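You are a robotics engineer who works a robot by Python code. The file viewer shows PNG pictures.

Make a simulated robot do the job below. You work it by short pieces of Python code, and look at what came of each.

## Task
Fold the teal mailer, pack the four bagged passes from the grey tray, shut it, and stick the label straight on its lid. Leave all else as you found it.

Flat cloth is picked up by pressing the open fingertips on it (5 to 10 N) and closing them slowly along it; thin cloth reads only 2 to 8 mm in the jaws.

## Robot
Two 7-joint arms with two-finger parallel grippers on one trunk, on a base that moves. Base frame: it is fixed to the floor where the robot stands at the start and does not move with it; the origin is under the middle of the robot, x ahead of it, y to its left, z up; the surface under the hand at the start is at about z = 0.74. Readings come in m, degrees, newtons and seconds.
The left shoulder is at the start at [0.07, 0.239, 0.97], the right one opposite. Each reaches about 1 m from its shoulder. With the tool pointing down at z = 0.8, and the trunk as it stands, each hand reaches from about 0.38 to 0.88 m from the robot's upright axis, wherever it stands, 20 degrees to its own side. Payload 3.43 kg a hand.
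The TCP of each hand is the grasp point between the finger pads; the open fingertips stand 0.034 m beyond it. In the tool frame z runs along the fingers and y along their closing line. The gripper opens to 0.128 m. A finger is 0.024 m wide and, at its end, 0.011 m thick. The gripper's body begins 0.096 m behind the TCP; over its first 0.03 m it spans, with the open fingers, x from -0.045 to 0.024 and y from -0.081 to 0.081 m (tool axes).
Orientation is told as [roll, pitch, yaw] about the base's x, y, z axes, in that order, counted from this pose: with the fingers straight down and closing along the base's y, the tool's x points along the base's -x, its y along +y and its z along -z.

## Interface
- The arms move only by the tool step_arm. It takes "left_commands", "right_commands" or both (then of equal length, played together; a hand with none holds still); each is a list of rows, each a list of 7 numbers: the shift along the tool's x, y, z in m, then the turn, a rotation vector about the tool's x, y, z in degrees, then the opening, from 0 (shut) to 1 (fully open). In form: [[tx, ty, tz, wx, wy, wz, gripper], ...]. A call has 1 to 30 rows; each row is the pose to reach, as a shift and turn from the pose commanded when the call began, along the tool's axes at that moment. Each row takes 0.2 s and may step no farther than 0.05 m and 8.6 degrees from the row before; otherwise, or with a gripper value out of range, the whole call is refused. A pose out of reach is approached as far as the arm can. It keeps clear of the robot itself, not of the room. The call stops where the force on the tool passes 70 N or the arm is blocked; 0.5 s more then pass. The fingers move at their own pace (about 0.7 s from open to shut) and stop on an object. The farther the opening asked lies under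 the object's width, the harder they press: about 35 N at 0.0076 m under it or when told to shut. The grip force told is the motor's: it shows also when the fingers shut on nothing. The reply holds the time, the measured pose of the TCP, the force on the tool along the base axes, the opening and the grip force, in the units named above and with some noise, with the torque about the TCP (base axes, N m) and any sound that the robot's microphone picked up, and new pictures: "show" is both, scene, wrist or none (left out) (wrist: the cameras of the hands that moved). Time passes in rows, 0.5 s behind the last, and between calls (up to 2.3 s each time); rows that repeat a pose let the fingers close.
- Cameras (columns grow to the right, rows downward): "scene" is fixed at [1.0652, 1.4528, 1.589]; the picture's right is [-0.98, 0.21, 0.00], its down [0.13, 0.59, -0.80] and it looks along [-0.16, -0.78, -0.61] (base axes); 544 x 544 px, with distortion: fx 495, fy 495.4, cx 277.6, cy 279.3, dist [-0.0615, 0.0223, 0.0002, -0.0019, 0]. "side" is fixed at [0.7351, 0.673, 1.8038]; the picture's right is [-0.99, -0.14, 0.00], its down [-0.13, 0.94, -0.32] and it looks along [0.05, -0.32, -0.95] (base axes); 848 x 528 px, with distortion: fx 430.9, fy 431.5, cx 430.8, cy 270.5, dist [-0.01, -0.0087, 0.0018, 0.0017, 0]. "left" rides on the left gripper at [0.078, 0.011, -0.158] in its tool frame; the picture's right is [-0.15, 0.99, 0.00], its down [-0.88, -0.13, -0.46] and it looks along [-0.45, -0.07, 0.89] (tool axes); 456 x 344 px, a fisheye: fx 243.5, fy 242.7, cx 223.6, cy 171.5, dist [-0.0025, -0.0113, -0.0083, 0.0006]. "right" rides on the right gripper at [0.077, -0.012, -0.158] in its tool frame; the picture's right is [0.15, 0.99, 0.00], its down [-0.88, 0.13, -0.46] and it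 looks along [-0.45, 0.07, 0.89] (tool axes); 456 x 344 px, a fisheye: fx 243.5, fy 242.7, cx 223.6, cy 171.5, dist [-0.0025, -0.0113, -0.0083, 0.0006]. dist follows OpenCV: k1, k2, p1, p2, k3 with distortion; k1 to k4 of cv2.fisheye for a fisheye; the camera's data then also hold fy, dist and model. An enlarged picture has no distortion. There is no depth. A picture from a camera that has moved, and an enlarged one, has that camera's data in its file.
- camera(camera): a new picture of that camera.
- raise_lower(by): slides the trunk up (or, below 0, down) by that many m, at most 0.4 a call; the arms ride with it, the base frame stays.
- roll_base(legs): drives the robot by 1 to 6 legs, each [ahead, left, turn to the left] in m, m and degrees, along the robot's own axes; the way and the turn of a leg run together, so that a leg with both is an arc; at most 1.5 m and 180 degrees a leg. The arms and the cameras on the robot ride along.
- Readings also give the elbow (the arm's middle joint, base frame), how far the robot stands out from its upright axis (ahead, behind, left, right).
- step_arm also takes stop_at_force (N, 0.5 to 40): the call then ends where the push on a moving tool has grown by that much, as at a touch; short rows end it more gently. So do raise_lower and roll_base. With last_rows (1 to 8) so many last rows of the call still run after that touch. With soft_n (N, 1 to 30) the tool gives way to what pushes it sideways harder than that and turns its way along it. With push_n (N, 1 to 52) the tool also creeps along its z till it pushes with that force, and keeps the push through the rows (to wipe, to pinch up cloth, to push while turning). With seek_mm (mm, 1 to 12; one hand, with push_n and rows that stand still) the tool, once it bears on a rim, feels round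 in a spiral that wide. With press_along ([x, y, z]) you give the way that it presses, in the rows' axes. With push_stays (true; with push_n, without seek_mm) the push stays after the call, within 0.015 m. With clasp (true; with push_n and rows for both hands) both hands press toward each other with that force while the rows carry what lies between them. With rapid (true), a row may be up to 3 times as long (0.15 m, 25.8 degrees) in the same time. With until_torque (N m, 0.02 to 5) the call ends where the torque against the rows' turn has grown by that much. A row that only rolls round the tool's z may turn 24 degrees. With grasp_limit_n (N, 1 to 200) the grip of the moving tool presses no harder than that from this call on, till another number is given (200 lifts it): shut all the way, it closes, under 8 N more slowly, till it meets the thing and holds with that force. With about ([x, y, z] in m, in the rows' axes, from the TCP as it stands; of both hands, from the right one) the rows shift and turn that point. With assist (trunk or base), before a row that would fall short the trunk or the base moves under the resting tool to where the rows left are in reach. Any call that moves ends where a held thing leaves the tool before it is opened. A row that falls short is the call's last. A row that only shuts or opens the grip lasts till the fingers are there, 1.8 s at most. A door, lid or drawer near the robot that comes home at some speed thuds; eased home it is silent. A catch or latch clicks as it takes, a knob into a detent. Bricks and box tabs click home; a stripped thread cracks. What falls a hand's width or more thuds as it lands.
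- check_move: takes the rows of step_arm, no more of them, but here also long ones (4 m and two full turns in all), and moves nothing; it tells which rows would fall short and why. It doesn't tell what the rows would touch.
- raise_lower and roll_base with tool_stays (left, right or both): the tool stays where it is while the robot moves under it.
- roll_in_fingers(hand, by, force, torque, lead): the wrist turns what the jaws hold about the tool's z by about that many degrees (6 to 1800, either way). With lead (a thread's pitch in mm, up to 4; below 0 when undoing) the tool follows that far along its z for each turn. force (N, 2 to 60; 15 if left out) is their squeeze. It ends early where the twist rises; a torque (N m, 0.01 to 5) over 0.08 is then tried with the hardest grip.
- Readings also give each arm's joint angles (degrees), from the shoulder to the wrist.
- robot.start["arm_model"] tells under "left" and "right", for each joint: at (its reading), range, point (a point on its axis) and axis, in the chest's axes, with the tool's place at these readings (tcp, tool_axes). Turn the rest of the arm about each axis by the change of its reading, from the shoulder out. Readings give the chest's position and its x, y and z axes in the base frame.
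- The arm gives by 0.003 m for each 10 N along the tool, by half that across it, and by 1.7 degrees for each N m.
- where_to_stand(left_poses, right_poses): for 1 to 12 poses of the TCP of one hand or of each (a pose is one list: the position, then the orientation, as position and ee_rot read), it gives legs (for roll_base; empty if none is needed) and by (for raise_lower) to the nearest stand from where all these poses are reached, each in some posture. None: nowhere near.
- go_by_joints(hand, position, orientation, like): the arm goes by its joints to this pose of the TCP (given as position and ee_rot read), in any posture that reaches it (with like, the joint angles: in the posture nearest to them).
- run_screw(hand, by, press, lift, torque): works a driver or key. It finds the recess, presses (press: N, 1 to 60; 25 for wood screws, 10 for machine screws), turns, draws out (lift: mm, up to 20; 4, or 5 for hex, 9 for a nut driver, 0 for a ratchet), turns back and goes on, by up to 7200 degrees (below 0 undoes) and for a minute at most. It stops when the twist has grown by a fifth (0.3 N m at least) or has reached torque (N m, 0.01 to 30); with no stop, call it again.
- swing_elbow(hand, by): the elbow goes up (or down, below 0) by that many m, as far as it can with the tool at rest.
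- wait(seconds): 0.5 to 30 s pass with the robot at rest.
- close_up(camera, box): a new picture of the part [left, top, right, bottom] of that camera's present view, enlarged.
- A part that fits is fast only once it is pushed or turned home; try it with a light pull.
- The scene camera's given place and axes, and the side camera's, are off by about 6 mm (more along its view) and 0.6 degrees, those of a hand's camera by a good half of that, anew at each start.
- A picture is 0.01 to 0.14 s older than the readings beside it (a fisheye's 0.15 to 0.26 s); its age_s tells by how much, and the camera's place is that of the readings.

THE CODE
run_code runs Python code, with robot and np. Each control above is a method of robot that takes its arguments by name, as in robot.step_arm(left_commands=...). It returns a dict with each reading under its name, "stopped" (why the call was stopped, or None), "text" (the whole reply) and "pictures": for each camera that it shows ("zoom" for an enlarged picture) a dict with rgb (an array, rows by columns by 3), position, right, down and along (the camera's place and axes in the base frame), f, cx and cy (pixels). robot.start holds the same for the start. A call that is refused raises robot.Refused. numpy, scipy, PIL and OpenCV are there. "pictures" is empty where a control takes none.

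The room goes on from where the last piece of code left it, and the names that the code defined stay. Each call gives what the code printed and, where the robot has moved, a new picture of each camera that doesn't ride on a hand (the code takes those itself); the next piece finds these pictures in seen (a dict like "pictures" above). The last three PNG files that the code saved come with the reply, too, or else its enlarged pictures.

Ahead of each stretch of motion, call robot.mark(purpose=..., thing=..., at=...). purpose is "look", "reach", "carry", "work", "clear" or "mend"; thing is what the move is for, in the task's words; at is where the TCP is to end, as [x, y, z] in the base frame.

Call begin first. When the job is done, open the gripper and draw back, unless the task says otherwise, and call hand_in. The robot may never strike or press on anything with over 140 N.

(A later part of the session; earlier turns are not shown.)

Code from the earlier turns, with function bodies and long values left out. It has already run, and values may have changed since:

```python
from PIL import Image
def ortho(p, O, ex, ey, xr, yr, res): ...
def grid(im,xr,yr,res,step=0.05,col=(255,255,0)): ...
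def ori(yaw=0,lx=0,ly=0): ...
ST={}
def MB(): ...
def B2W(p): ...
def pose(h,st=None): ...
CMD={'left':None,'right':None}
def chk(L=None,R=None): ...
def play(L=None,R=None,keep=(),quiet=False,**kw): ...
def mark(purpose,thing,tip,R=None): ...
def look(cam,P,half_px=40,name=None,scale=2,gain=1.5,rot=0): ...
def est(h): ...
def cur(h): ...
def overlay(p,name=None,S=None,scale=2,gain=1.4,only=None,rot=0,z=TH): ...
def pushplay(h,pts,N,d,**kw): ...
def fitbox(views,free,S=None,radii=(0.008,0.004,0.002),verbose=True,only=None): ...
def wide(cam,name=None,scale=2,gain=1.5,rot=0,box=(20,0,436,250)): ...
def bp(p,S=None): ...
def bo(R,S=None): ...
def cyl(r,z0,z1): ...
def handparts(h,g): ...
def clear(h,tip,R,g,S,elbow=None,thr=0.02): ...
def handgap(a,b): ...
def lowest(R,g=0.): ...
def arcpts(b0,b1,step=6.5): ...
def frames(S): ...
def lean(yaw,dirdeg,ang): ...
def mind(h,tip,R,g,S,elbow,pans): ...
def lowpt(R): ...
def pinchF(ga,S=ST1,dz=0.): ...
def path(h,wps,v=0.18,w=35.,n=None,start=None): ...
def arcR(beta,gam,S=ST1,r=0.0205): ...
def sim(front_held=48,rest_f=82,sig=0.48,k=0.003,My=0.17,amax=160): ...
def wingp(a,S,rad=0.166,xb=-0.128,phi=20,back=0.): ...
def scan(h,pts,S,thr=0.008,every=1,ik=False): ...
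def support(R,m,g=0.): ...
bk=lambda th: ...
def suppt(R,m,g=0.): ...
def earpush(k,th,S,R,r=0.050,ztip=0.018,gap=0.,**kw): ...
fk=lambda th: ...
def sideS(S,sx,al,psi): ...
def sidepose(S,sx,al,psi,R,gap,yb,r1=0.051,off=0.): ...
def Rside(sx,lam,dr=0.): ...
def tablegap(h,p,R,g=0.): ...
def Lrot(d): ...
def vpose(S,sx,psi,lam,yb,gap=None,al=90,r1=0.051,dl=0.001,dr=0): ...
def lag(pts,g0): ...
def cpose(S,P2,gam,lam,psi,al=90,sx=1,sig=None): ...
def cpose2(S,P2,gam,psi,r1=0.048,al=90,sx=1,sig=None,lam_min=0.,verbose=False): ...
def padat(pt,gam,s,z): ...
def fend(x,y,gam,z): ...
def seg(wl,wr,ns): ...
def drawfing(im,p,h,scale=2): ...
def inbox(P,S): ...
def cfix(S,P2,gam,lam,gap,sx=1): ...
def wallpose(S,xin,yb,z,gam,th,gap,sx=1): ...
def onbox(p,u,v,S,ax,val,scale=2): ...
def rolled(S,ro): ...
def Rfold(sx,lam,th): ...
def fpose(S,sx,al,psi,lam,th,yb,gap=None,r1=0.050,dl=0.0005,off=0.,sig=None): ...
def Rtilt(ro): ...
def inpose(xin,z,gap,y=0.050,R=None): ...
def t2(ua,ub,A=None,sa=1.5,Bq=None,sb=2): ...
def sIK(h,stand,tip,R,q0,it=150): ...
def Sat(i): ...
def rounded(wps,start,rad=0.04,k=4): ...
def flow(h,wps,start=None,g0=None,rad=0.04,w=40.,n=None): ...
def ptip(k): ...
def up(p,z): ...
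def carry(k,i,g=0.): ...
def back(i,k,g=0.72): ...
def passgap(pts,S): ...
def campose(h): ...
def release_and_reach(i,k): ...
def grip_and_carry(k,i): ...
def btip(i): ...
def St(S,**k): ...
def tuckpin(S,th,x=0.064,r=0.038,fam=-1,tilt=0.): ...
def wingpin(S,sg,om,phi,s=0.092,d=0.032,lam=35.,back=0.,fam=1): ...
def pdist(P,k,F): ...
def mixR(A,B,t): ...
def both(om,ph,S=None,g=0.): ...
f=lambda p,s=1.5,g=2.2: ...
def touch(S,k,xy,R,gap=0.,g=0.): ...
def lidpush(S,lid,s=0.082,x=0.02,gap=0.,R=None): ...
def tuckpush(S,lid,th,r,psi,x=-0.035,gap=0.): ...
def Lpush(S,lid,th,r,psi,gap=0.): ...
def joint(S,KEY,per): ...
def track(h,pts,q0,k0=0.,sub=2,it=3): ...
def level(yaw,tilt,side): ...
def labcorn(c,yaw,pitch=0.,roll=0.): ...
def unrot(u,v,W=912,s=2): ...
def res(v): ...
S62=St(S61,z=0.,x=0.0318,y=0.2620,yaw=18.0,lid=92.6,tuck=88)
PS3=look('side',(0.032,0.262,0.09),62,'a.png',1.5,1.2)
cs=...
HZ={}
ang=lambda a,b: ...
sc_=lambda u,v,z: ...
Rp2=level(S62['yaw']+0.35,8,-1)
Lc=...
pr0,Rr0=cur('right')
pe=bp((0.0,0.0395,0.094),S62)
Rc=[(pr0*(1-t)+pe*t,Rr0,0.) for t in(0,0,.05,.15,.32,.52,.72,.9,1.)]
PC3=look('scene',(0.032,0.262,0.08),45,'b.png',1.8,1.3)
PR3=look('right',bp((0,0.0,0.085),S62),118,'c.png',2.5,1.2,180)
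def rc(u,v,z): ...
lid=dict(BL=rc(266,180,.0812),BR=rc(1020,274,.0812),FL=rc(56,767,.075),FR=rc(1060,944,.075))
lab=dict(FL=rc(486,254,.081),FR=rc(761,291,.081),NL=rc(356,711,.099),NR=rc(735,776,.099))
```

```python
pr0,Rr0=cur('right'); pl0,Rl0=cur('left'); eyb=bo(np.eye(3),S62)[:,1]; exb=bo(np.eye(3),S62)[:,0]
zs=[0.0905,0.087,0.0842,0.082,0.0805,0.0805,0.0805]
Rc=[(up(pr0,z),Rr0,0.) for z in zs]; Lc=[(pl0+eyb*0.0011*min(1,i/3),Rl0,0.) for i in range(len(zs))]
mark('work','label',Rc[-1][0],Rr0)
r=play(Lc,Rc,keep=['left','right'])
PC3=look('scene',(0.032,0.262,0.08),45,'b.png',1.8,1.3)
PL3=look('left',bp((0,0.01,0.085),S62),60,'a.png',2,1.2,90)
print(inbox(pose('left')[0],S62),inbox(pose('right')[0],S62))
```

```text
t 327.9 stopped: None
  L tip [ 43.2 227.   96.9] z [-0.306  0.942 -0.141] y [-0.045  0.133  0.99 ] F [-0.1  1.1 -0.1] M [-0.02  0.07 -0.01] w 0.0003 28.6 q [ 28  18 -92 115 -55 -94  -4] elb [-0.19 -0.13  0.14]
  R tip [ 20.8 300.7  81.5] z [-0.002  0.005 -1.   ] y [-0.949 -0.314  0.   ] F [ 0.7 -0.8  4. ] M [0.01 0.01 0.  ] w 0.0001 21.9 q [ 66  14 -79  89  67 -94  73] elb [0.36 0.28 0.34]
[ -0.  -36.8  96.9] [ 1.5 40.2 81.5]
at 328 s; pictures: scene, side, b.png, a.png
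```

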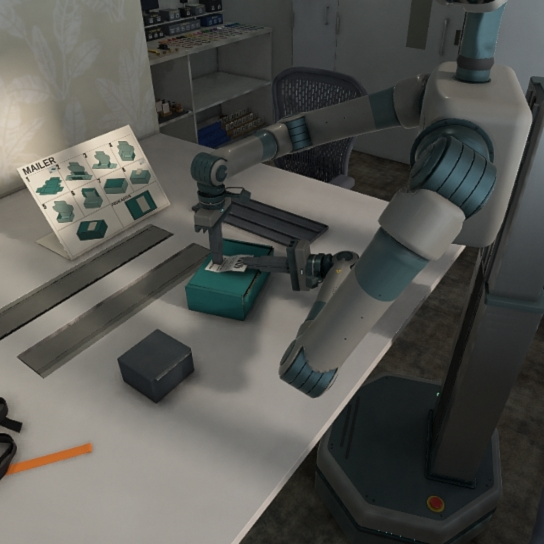

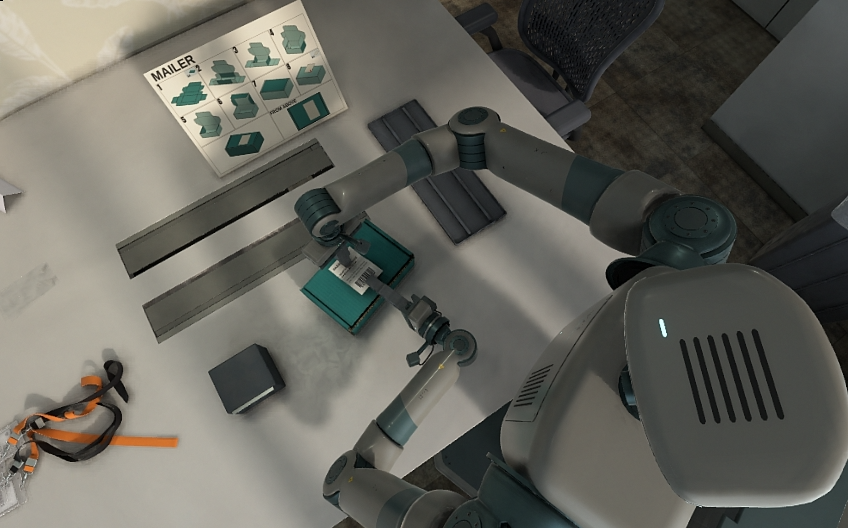

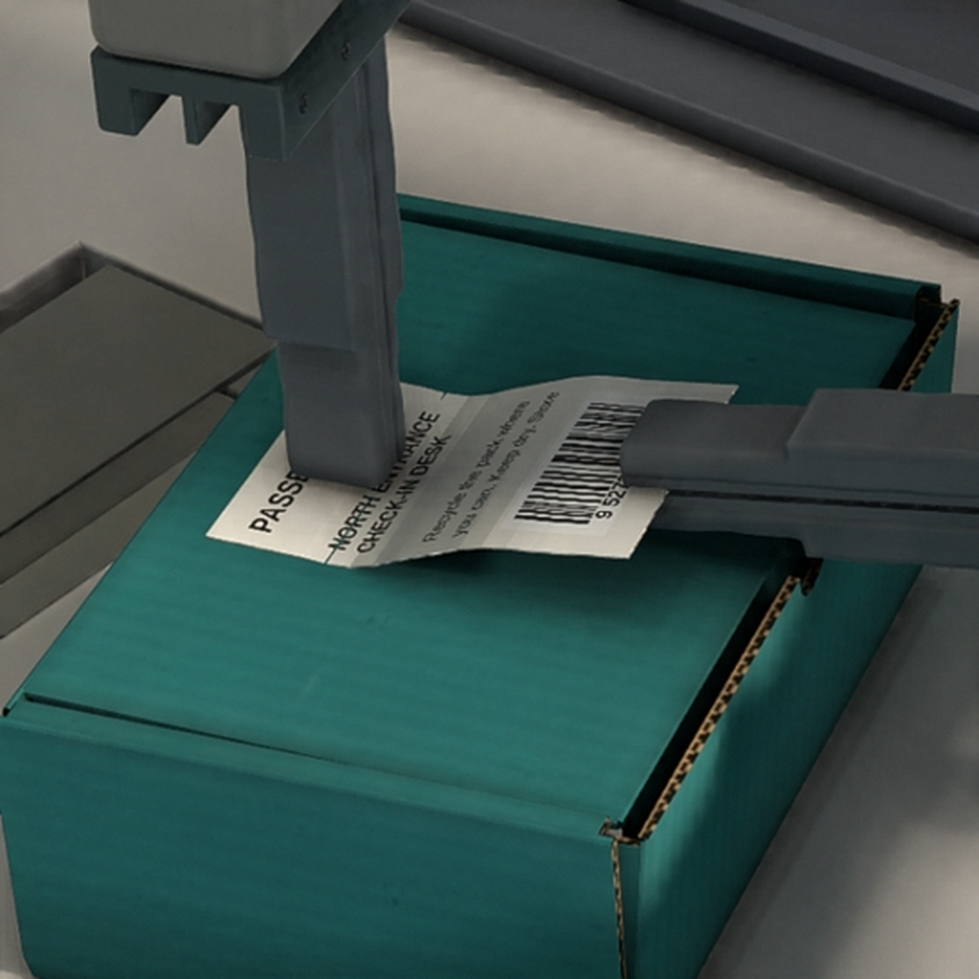

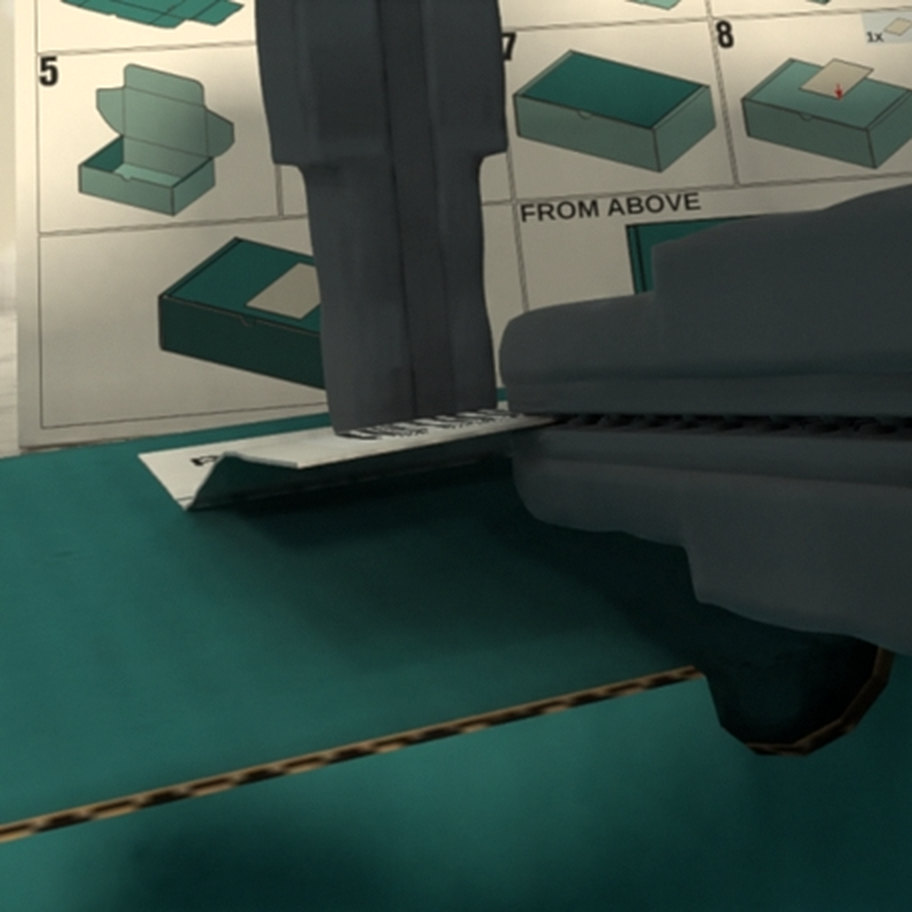

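```python
pl0,Rl0=cur('left'); pr0,Rr0=cur('right')
g_=0.055; pa_=pl0+[0,0,0.0025]
Rend=level(S62['yaw']-5,14,-1); pend=bp((-0.19,-0.135,0.165),S62)
w=[(pa_-0.022*Rl0[:,2],Rl0,g_,0.045,0),(pa_-0.062*Rl0[:,2],Rl0,g_,0.11,0.02),(bp((-0.10,-0.128,0.140),S62),mixR(Rl0,Rend,0.6),g_,0.18,0.03),(pend,Rend,g_,0.14)]
Lc=[(pa_,Rl0,0.),(pa_,Rl0,g_)]+flow('left',w,start=(pa_,Rl0),g0=g_)
n=len(Lc); Lc=[(p,R,g if i<n-4 else 0.8) for i,(p,R,g) in enumerate(Lc)]
print([(inbox(x[0],S62).tolist(),clear('left',*x,S62,None,0.02)) for x in Lc])
print(track('left',Lc,ST['left_joint angles'],0.05)[::3])
Rc=[(pr0-[0,0,0.001],Rr0,0.)]*n
r=chk(Lc,Rc); assert 'every row is in reach' in r['text']
mark('clear','label',pend,Rend)
r=play(Lc,Rc,keep=['left','right'])
PC3=look('scene',(0.032,0.262,0.08),45,'b.png',1.8,1.3)
PR3=look('right',bp((0,0.0,0.085),S62),118,'c.png',2.2,1.2,180)
```

```text
[([1.1, -36.8, 99.5], ['finger-front 8', 'finger-lid 11', 'finger-tuck 12']), ([1.1, -36.8, 99.5], ['finger-front 5', 'finger-lid 8', 'finger-tuck 8']), ([1.2, -45.3, 100.7], ['finger-front 5', 'finger-lid 9', 'finger-tuck 14']), ([1.2, -53.8, 101.9], ['finger-front 10', 'finger-lid 11', 'finger-tuck 14']), ([1.3, -67.8, 103.9], ['finger-front 11', 'finger-lid 13', 'finger-tuck 14']), ([-1.0, -90.1, 107.7], ['finger-front 17']), ([-25.5, -106.1, 116.6], []), ([-56.4, -115.2, 126.3], []), ([-86.7, -123.7, 135.7], []), ([-114.1, -128.7, 143.9], []), ([-139.4, -131.1, 150.9], []), ([-164.7, -133.0, 158.0], []), ([-190.0, -135.0, 165.0], [])]
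[(array([ 27,  19, -91, 115, -55, -92,  -5]), array([-0.191, -0.138,  0.136])), (array([ 22,  19, -87, 117, -58, -90,  -8]), array([-0.181, -0.165,  0.122])), (array([ 15,  23, -86, 126, -63, -90, -13]), array([-0.192, -0.222,  0.114])), (array([ 12,  38, -83, 140, -60, -85, -14]), array([-0.276, -0.287,  0.157])), (array([ 10,  53, -78, 144, -55, -79,  -8]), array([-0.349, -0.336,  0.23 ]))]
check: left hand would fall short: row 12, 13 (row 12: joint 4 at its end (1 is at the shoulder); short by 0.01 m and 1.0 degrees; the last pose is in reach with the trunk moved by 0.05 m; with assist the robot looks for a place from which the rows are in reach)
Traceback (most recent call last):
  File "code199", line 10, in <module>
    r=chk(Lc,Rc); assert 'every row is in reach' in r['text']
                         ^^^^^^^^^^^^^^^^^^^^^^^^^^^^^^^^^^^^
AssertionError
at 328 s; pictures: scene, side
```

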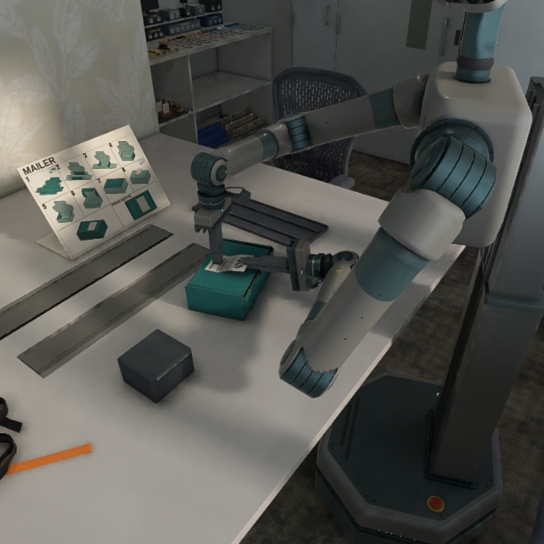

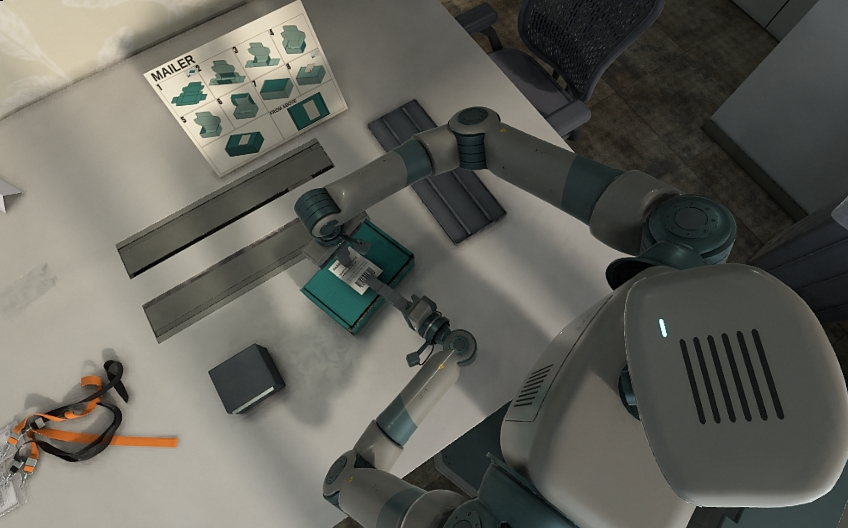

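```python
Rend=level(S62['yaw']-3,6,-1); pend=bp((-0.215,-0.112,0.150),S62)
w=[(pa_-0.022*Rl0[:,2],Rl0,g_,0.045,0),(pa_-0.060*Rl0[:,2],Rl0,g_,0.11,0.02),(bp((-0.10,-0.112,0.134),S62),mixR(Rl0,Rend,0.6),g_,0.18,0.03),(pend,Rend,g_,0.14)]
Lc=[(pa_,Rl0,g_)]+flow('left',w,start=(pa_,Rl0),g0=g_)
n=len(Lc); Lc=[(p,R,g if i<n-3 else 0.8) for i,(p,R,g) in enumerate(Lc)]
print([clear('left',*x,S62,None,0.02) for x in Lc])
Rc=[(pr0-[0,0,0.001],Rr0,0.)]*n
r=chk(Lc,Rc); assert 'every row is in reach' in r['text']
mark('clear','label',pend,Rend)
r=play(Lc,Rc,keep=['left','right'])
PC3=look('scene',(0.032,0.262,0.08),45,'b.png',1.8,1.3)
PR3=look('right',bp((0,0.0,0.085),S62),118,'c.png',2.2,1.2,180)
```

```text
[['finger-front 5', 'finger-lid 8', 'finger-tuck 8'], ['finger-front 5', 'finger-lid 9', 'finger-tuck 13'], ['finger-front 10', 'finger-lid 11', 'finger-tuck 14'], ['finger-front 10', 'finger-lid 13', 'finger-tuck 14'], ['finger-front 14'], [], [], [], [], [], [], [], []]
check: every row is in reach
t 331.0 stopped: None
  L tip [-137.8   87.6  150.5] z [-0.26   0.96  -0.105] y [-0.029  0.1    0.995] F [-0.2 -0.2 -0.9] M [-0.01  0.02  0.02] w 0.1024 0.0 q [ 24  54 -96 138 -65 -86   7] elb [-0.38 -0.29  0.25]
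  R tip [ 20.9 300.4  81.4] z [-0.001  0.007 -1.   ] y [-0.95  -0.312 -0.002] F [ 2.6 -0.7  7.8] M [ 0.07 -0.03  0.02] w 0.0001 22.1 q [ 66  14 -79  89  66 -94  73] elb [0.36 0.28 0.34]
at 331 s; pictures: scene, side, b.png, c.png
```

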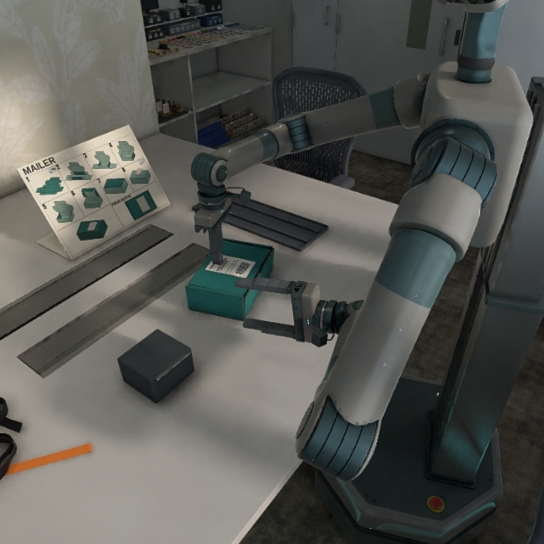

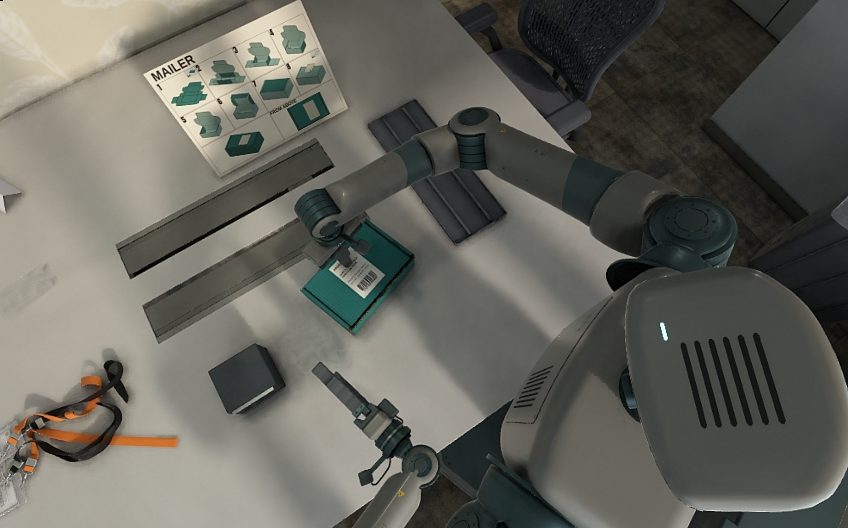

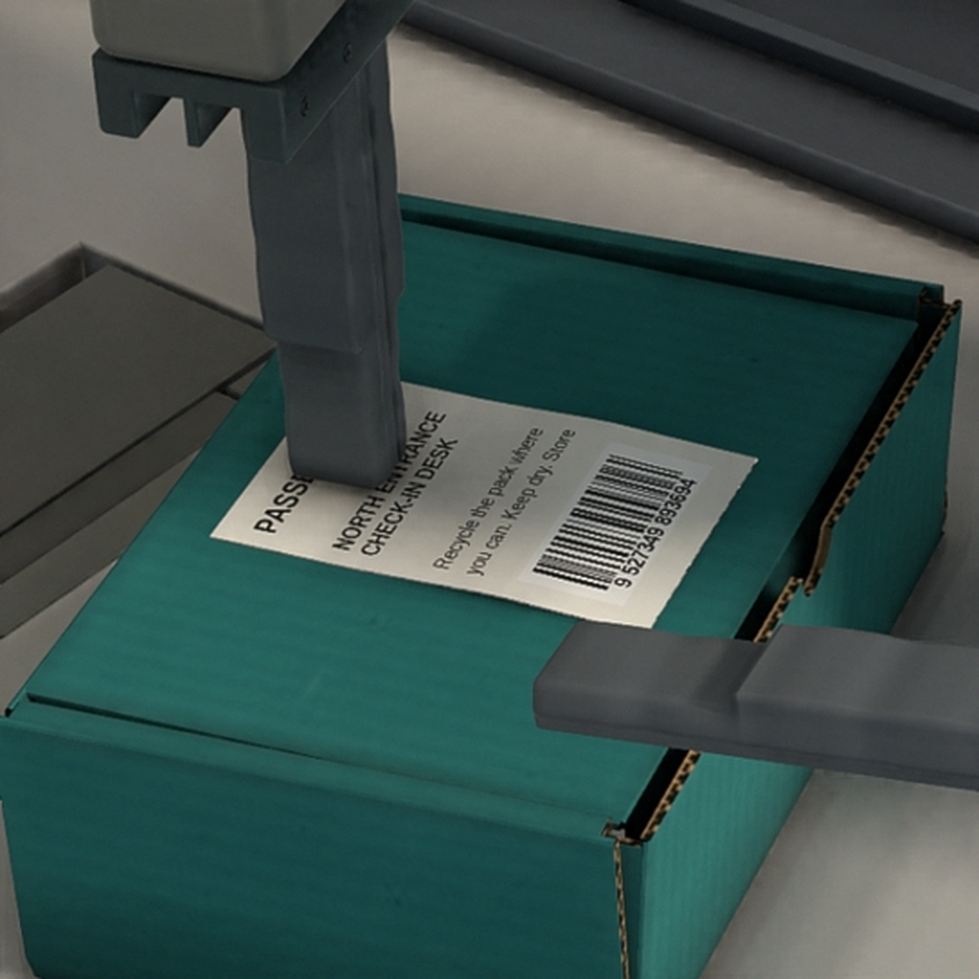

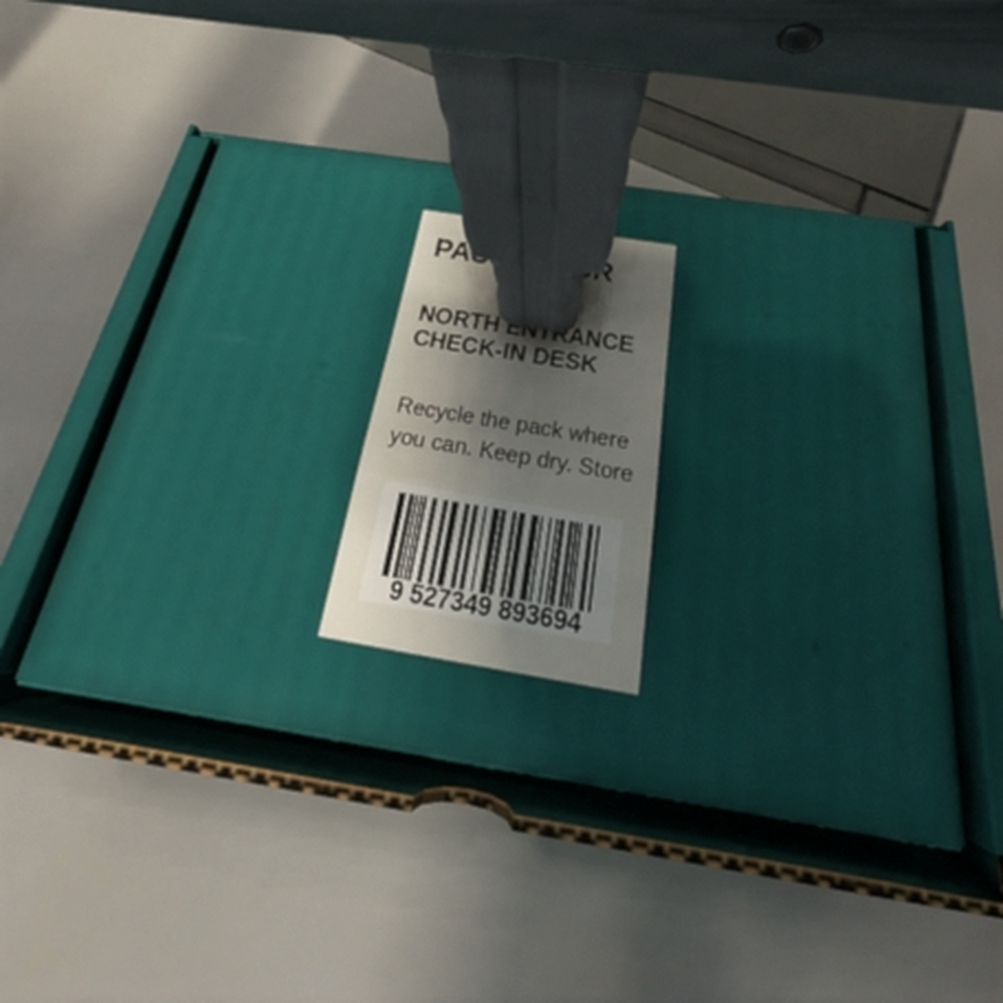

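```python
def labmeas(name=None):
    p=look('side',(0.032,0.262,0.08),62)
    xr=(-0.135,0.135); yr=(-0.105,0.10); res=0.00025; Rb,tb=frames(S62)['base']
    im=ortho(p,B2W(tb+[0,0,0.079]),MB()@Rb[:,0],MB()@Rb[:,1],xr,yr,res)
    im=grid(np.clip(im*1.2,0,255).astype(np.uint8),xr,yr,res)
    if name: Image.fromarray(im).save(name)
    return im
im0=labmeas()
pr0,Rr0=cur('right'); dv=-eyb+np.array([0,0,-0.04])
mark('work','label',pr0+0.083*dv,Rr0)
r=pushplay('right',[(pr0+d*dv,Rr0,0.) for d in(0.003,0.008,0.014)],8,(0,0,-1.),keep=['right'])
im1=labmeas(); Image.fromarray(np.hstack([im0[:,200:900],im1[:,200:900]])).save('a.png')
print(inbox(pose('right')[0],S62))
```

```text
t 332.1 stopped: None
  R tip [ 22.8 290.   80.5] z [-0.004  0.012 -1.   ] y [-0.95  -0.312  0.   ] F [0.4 3.6 8.9] M [ 0.2   0.08 -0.01] w 0.0001 22.4 q [ 66  15 -79  92  66 -94  75] elb [0.36 0.28 0.34]
[ 0.1 29.4 80.5]
at 332 s; pictures: scene, side, a.png
```

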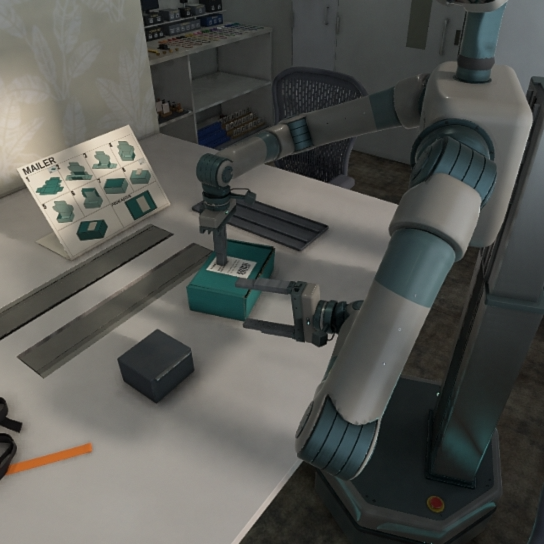

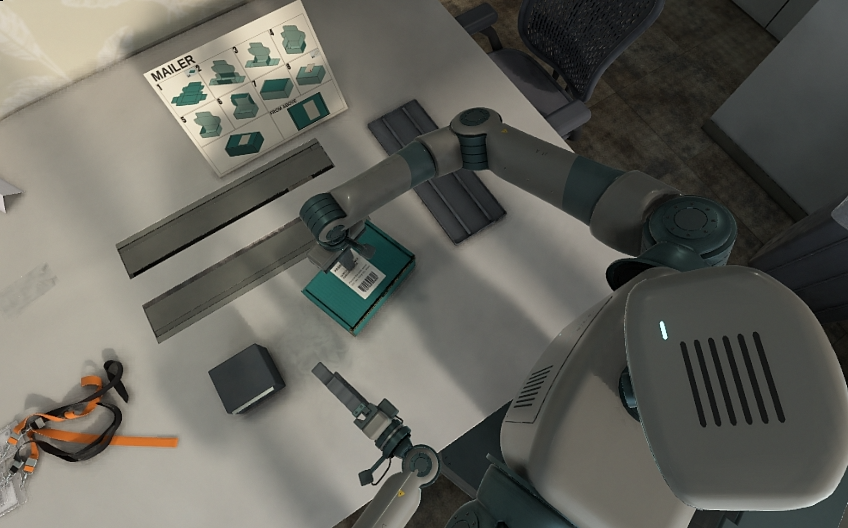

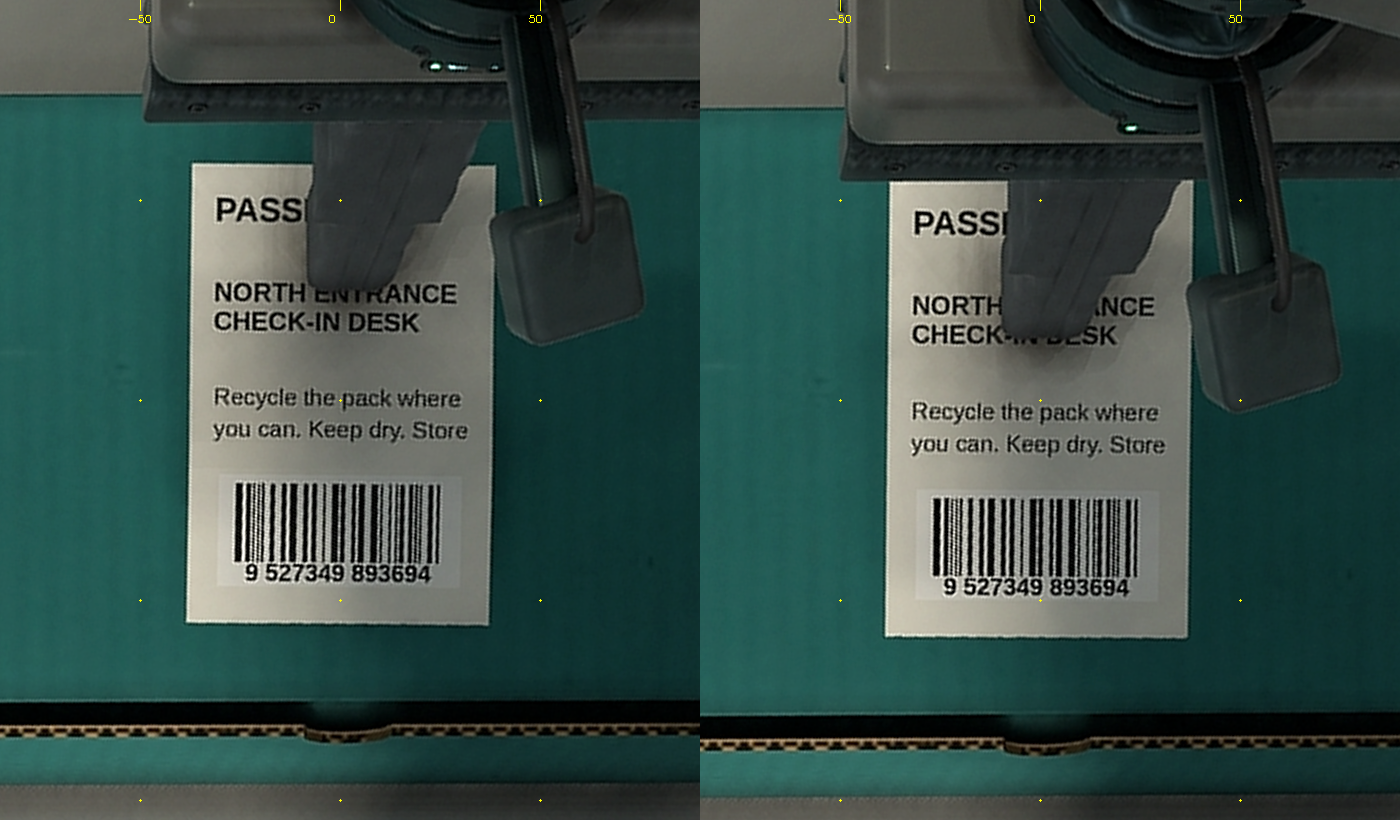

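```python
pr0,Rr0=cur('right'); CMD['right']=(est('right')[0]*np.array([0,0,1])+pr0*np.array([1,1,0]),Rr0); pr0=CMD['right'][0]
ds=np.cumsum([4,7,8,8,8,8,8,8,8,6,4,0])/1000
r=pushplay('right',[(pr0+d*dv,Rr0,0.) for d in ds],7,(0,0,-1.),keep=['right'])
im1=labmeas('a.png'); print(inbox(pose('right')[0],S62))
PC3=look('scene',(0.032,0.252,0.08),45,'b.png',1.8,1.3)
```

```text
t 334.8 stopped: None
  R tip [ 47.9 216.   79.7] z [-0.004  0.012 -1.   ] y [-0.95  -0.312  0.   ] F [-0.2  4.5  8.8] M [0.2  0.03 0.  ] w 0.0001 22.3 q [ 62  17 -80 106  64 -98  87] elb [0.38 0.27 0.31]
[  1.1 -48.7  79.7]
at 335 s; pictures: scene, side, a.png, b.png
```

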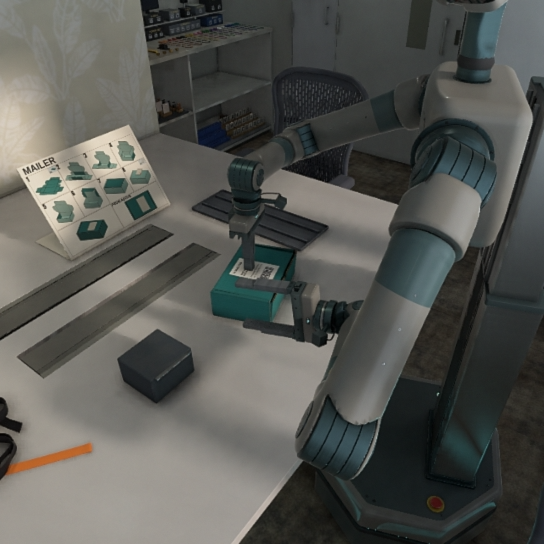

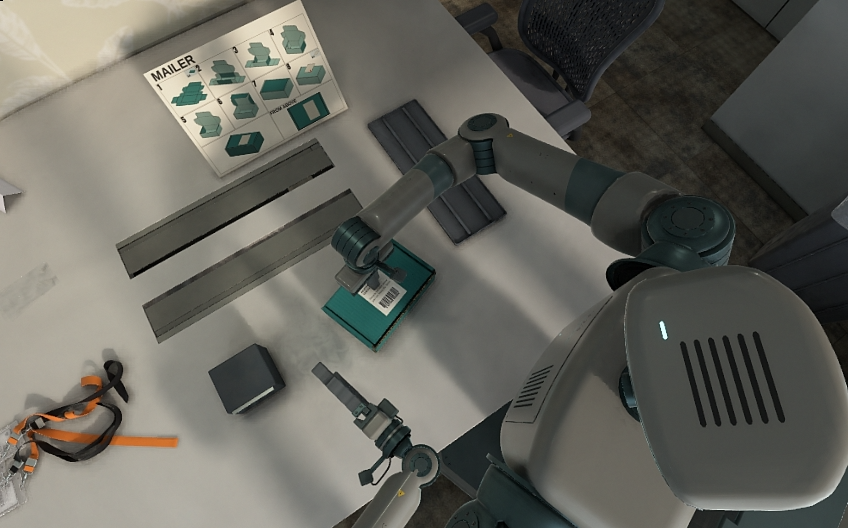

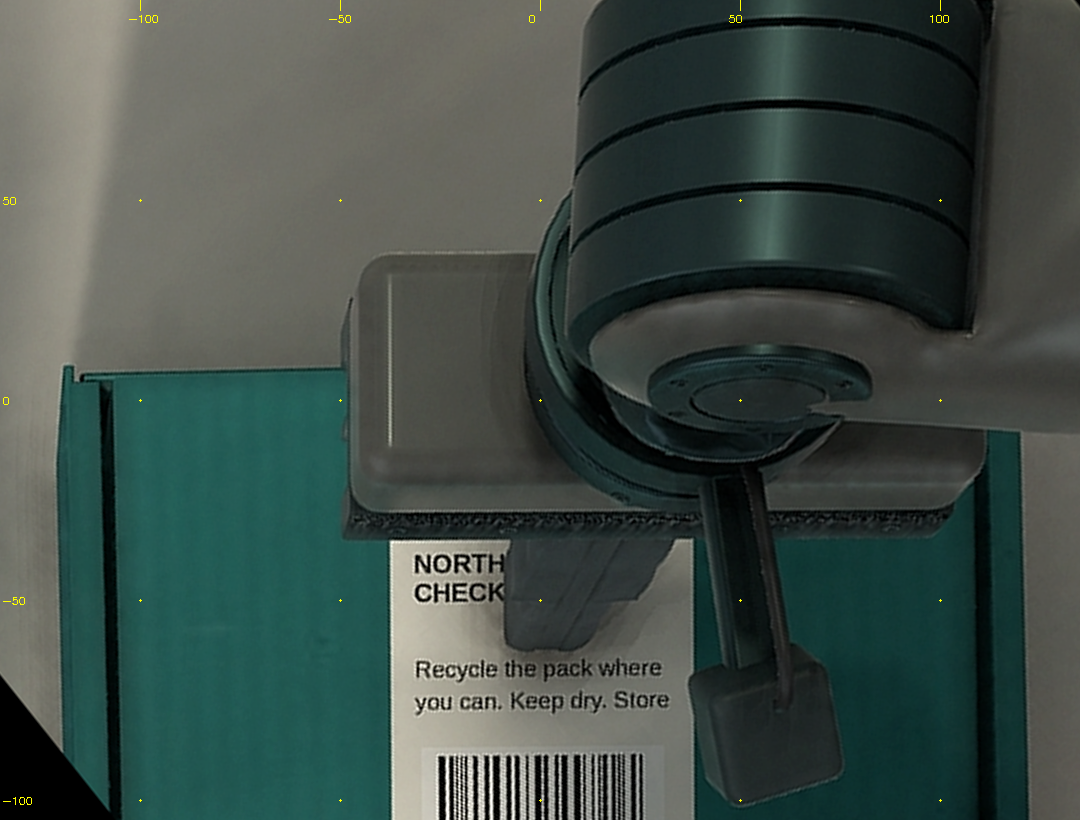

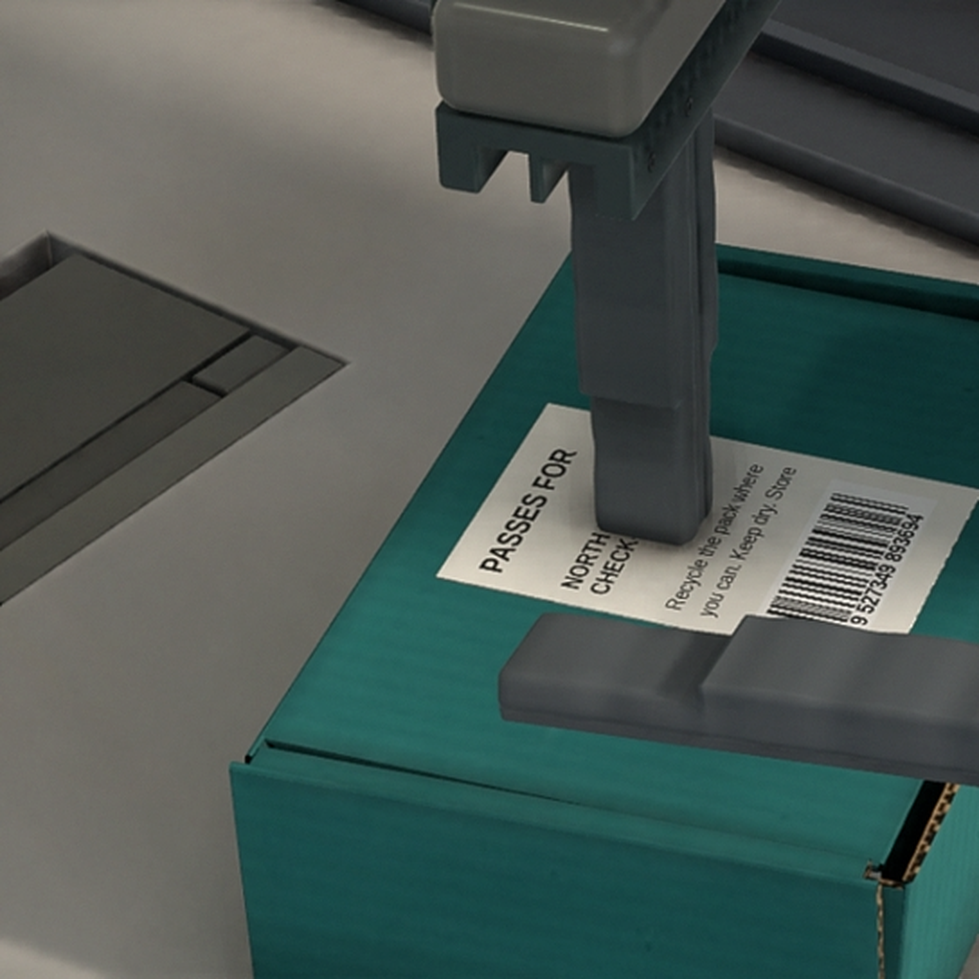

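```python
c=bp((0.001,-0.068,0),S62)
V=[look('side',(c[0],c[1],0.08),80),look('scene',(c[0],c[1],0.06),70),wide('right'),wide('left')]
S63=fitbox(V,['x','y','yaw'],St(S62,x=c[0],y=c[1],yaw=18.9),radii=(0.006,0.003,0.002),only=['base','front','back','lid','oL','oR','sL','sR'])
overlay(V[0],'a.png',S63,1.3,only=['lid','front','oL','oR'])
print(inbox(pose('right')[0],S63),inbox(pose('left')[0],S63),clear('left',*pose('left'),0.8,S63,None,0.12))
PR3=look('right',bp((0,-0.005,0.08),S63),125,'c.png',2.2,1.2,180)
PL3=look('left',bp((0,0.0,0.08),S63),50,'b.png',2,1.2,90)
```

```text
fit {'x': '54.1(0.1)', 'y': '198.0(0.1)', 'yaw': '19.0(0.1)'} n 1108 med 1.18
[ 0.1 19.1 79.7] [-217.3  -41.7  150.2] ['finger-front 91', 'finger-lid 98', 'finger-tuck 104', 'finger-efL 91', 'finger-ebL 108', 'finger-wL 99', 'finger-oL 87', 'finger-sL 87', 'finger-iL 93', 'finger-printer 119']
at 335 s; pictures: a.png, c.png, b.png
```

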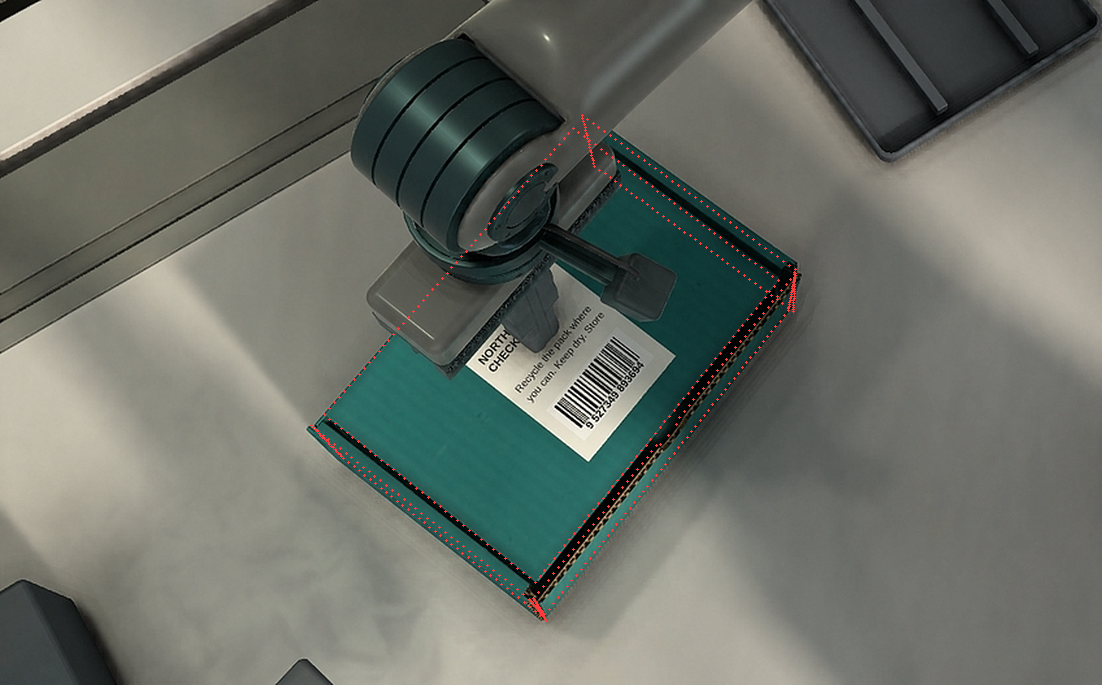

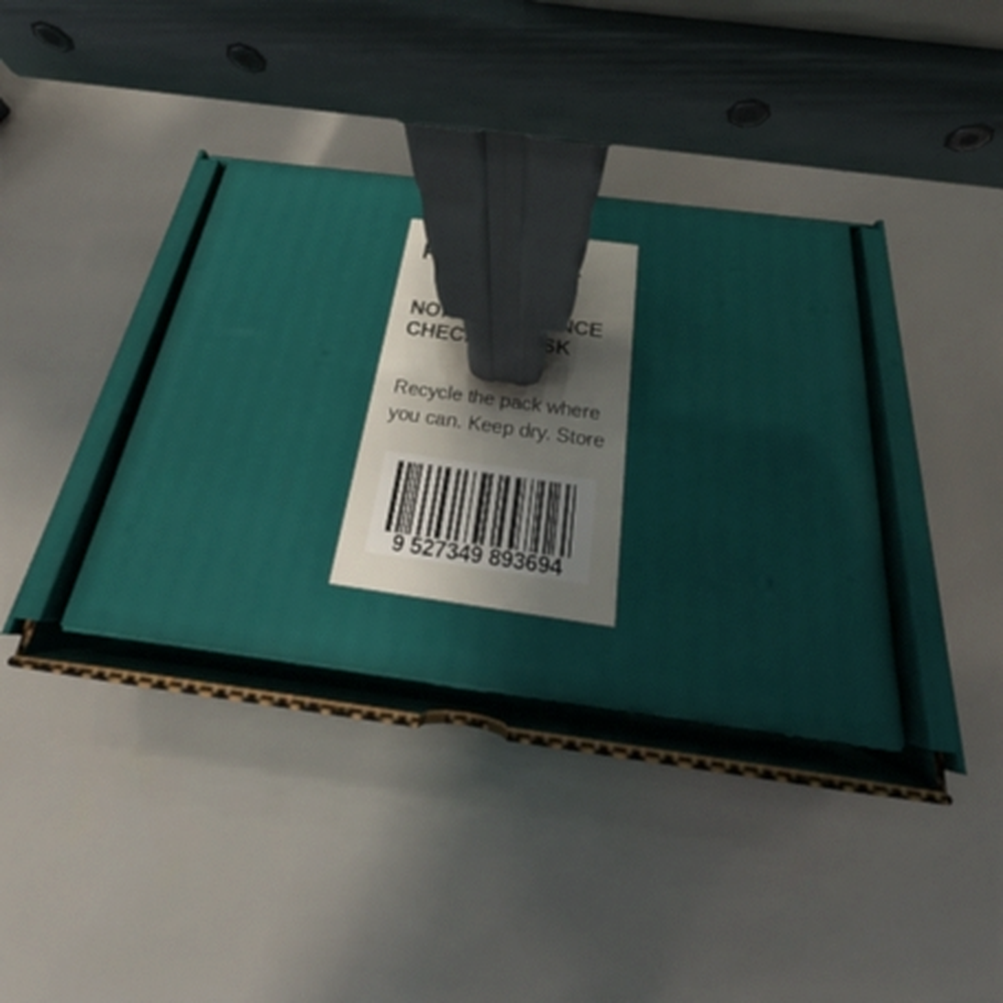

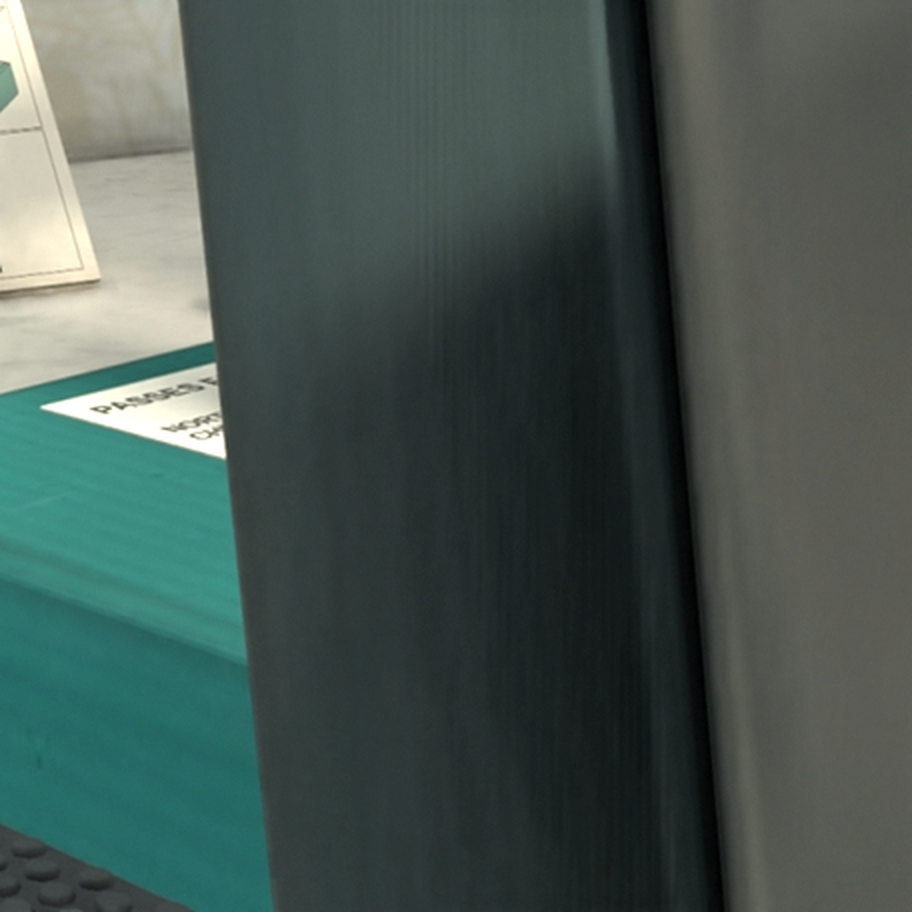

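```python
Rr0=CMD['right'][1]; CMD['right']=(est('right')[0]-0.0005*eyb,Rr0); print(inbox(CMD['right'][0],S63))
RV2=bo(ori(0,0,0),S63); gw=0.25
def P63(x,y,z): return bp(np.array([x,y,z])/1000,S63)
Rc=[(P63(0.1,18.3,82),Rr0,0.),(P63(0.2,14,86),RV2,0.),(P63(0.3,4,87),RV2,gw),(P63(0.3,-2,85),RV2,gw),(P63(0.3,-2,81.5),RV2,gw),(P63(0.3,-2,78.5),RV2,gw),(P63(0.3,-2,76),RV2,gw),(P63(0.3,-2,76),RV2,gw),(P63(0.3,-2,76),RV2,gw)]
mark('work','label',Rc[-1][0],RV2)
r=play(None,Rc,keep=['right'],grasp_limit_n=200); print(inbox(pose('right')[0],S63))
PR3=look('right',bp((0,-0.005,0.08),S63),110,'c.png',2,1.2,180)
```

```text
[-0.1 18.  77.1]
t 336.6 stopped: None
  R tip [ 53.9 195.6  79.2] z [-0.001  0.009 -1.   ] y [-0.944 -0.33  -0.002] F [ 0.7 -0.1  6.5] M [ 0.05  0.05 -0.01] w 0.0317 0.1 q [ 62  17 -80 109  64 -99  88] elb [0.39 0.27 0.31]
[-1.  -2.2 79.2]
at 337 s; pictures: scene, side, c.png
```

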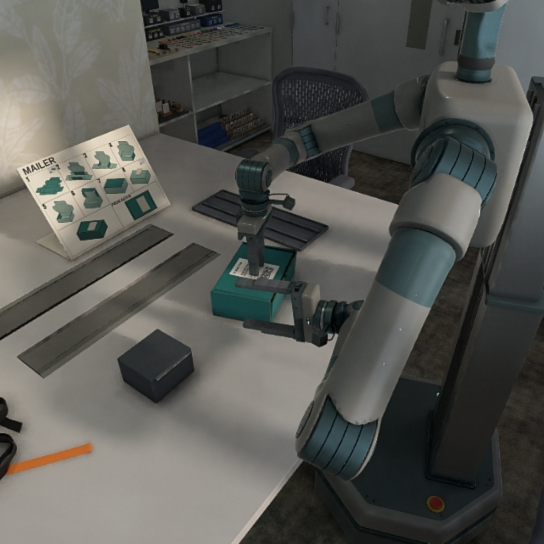

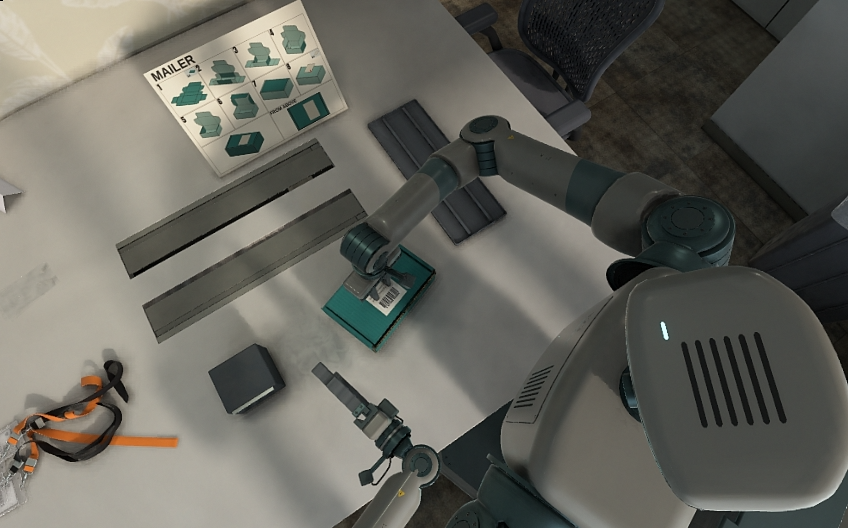

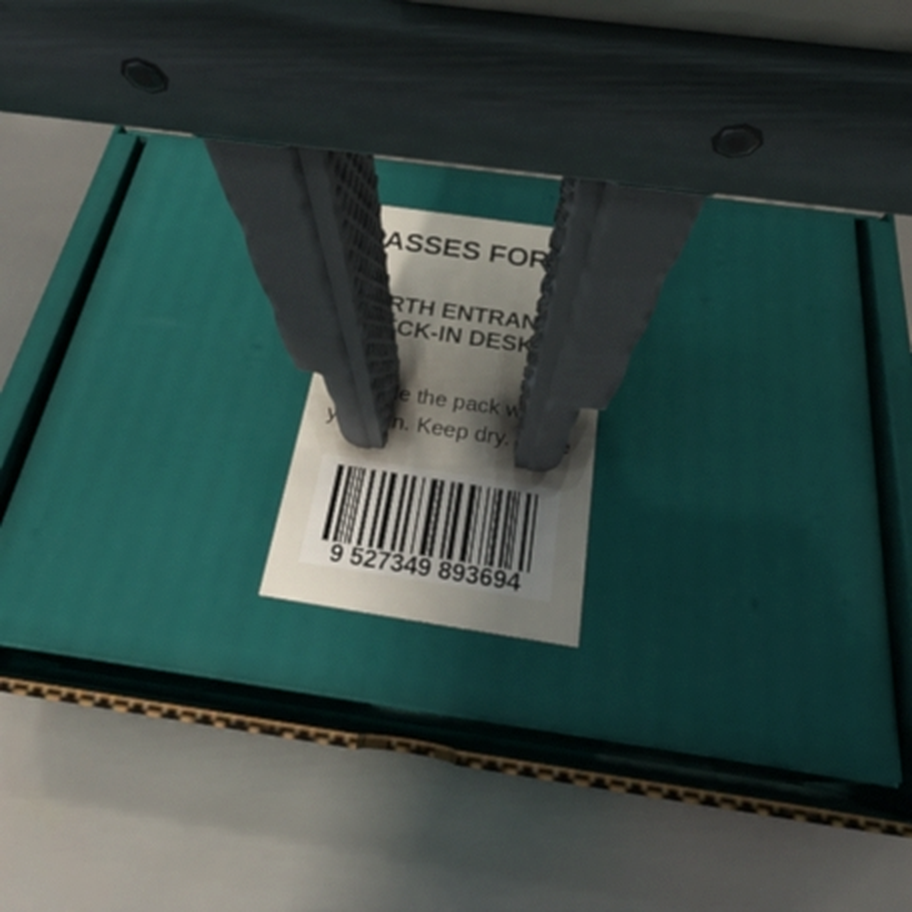

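```python
pts=[(-2,74.8),(-2,74.8),(-2,80),(-6,85),(-20,87),(-35,86),(-42,83.5),(-42,80),(-42,76.5),(-42,73.2),(-42,73.2),(-42,73.2)]
Rc=[(P63(0.8,y,z),RV2,gw) for y,z in pts]
mark('work','label',Rc[-1][0],RV2)
r=play(None,Rc,keep=['right']); print(inbox(pose('right')[0],S63))
PR3=look('right',bp((0,-0.02,0.08),S63),110,'c.png',2,1.2,180)
```

```text
t 339.1 stopped: None
  R tip [ 68.6 158.6  78. ] z [-0.003  0.01  -1.   ] y [-0.944 -0.33   0.   ] F [ 1.2 -0.4 10. ] M [ 0.08  0.01 -0.02] w 0.0316 0.1 q [ 63  18 -85 116  64 -98  96] elb [0.39 0.27 0.31]
[  0.8 -41.9  78. ]
at 339 s; pictures: scene, side, c.png
```

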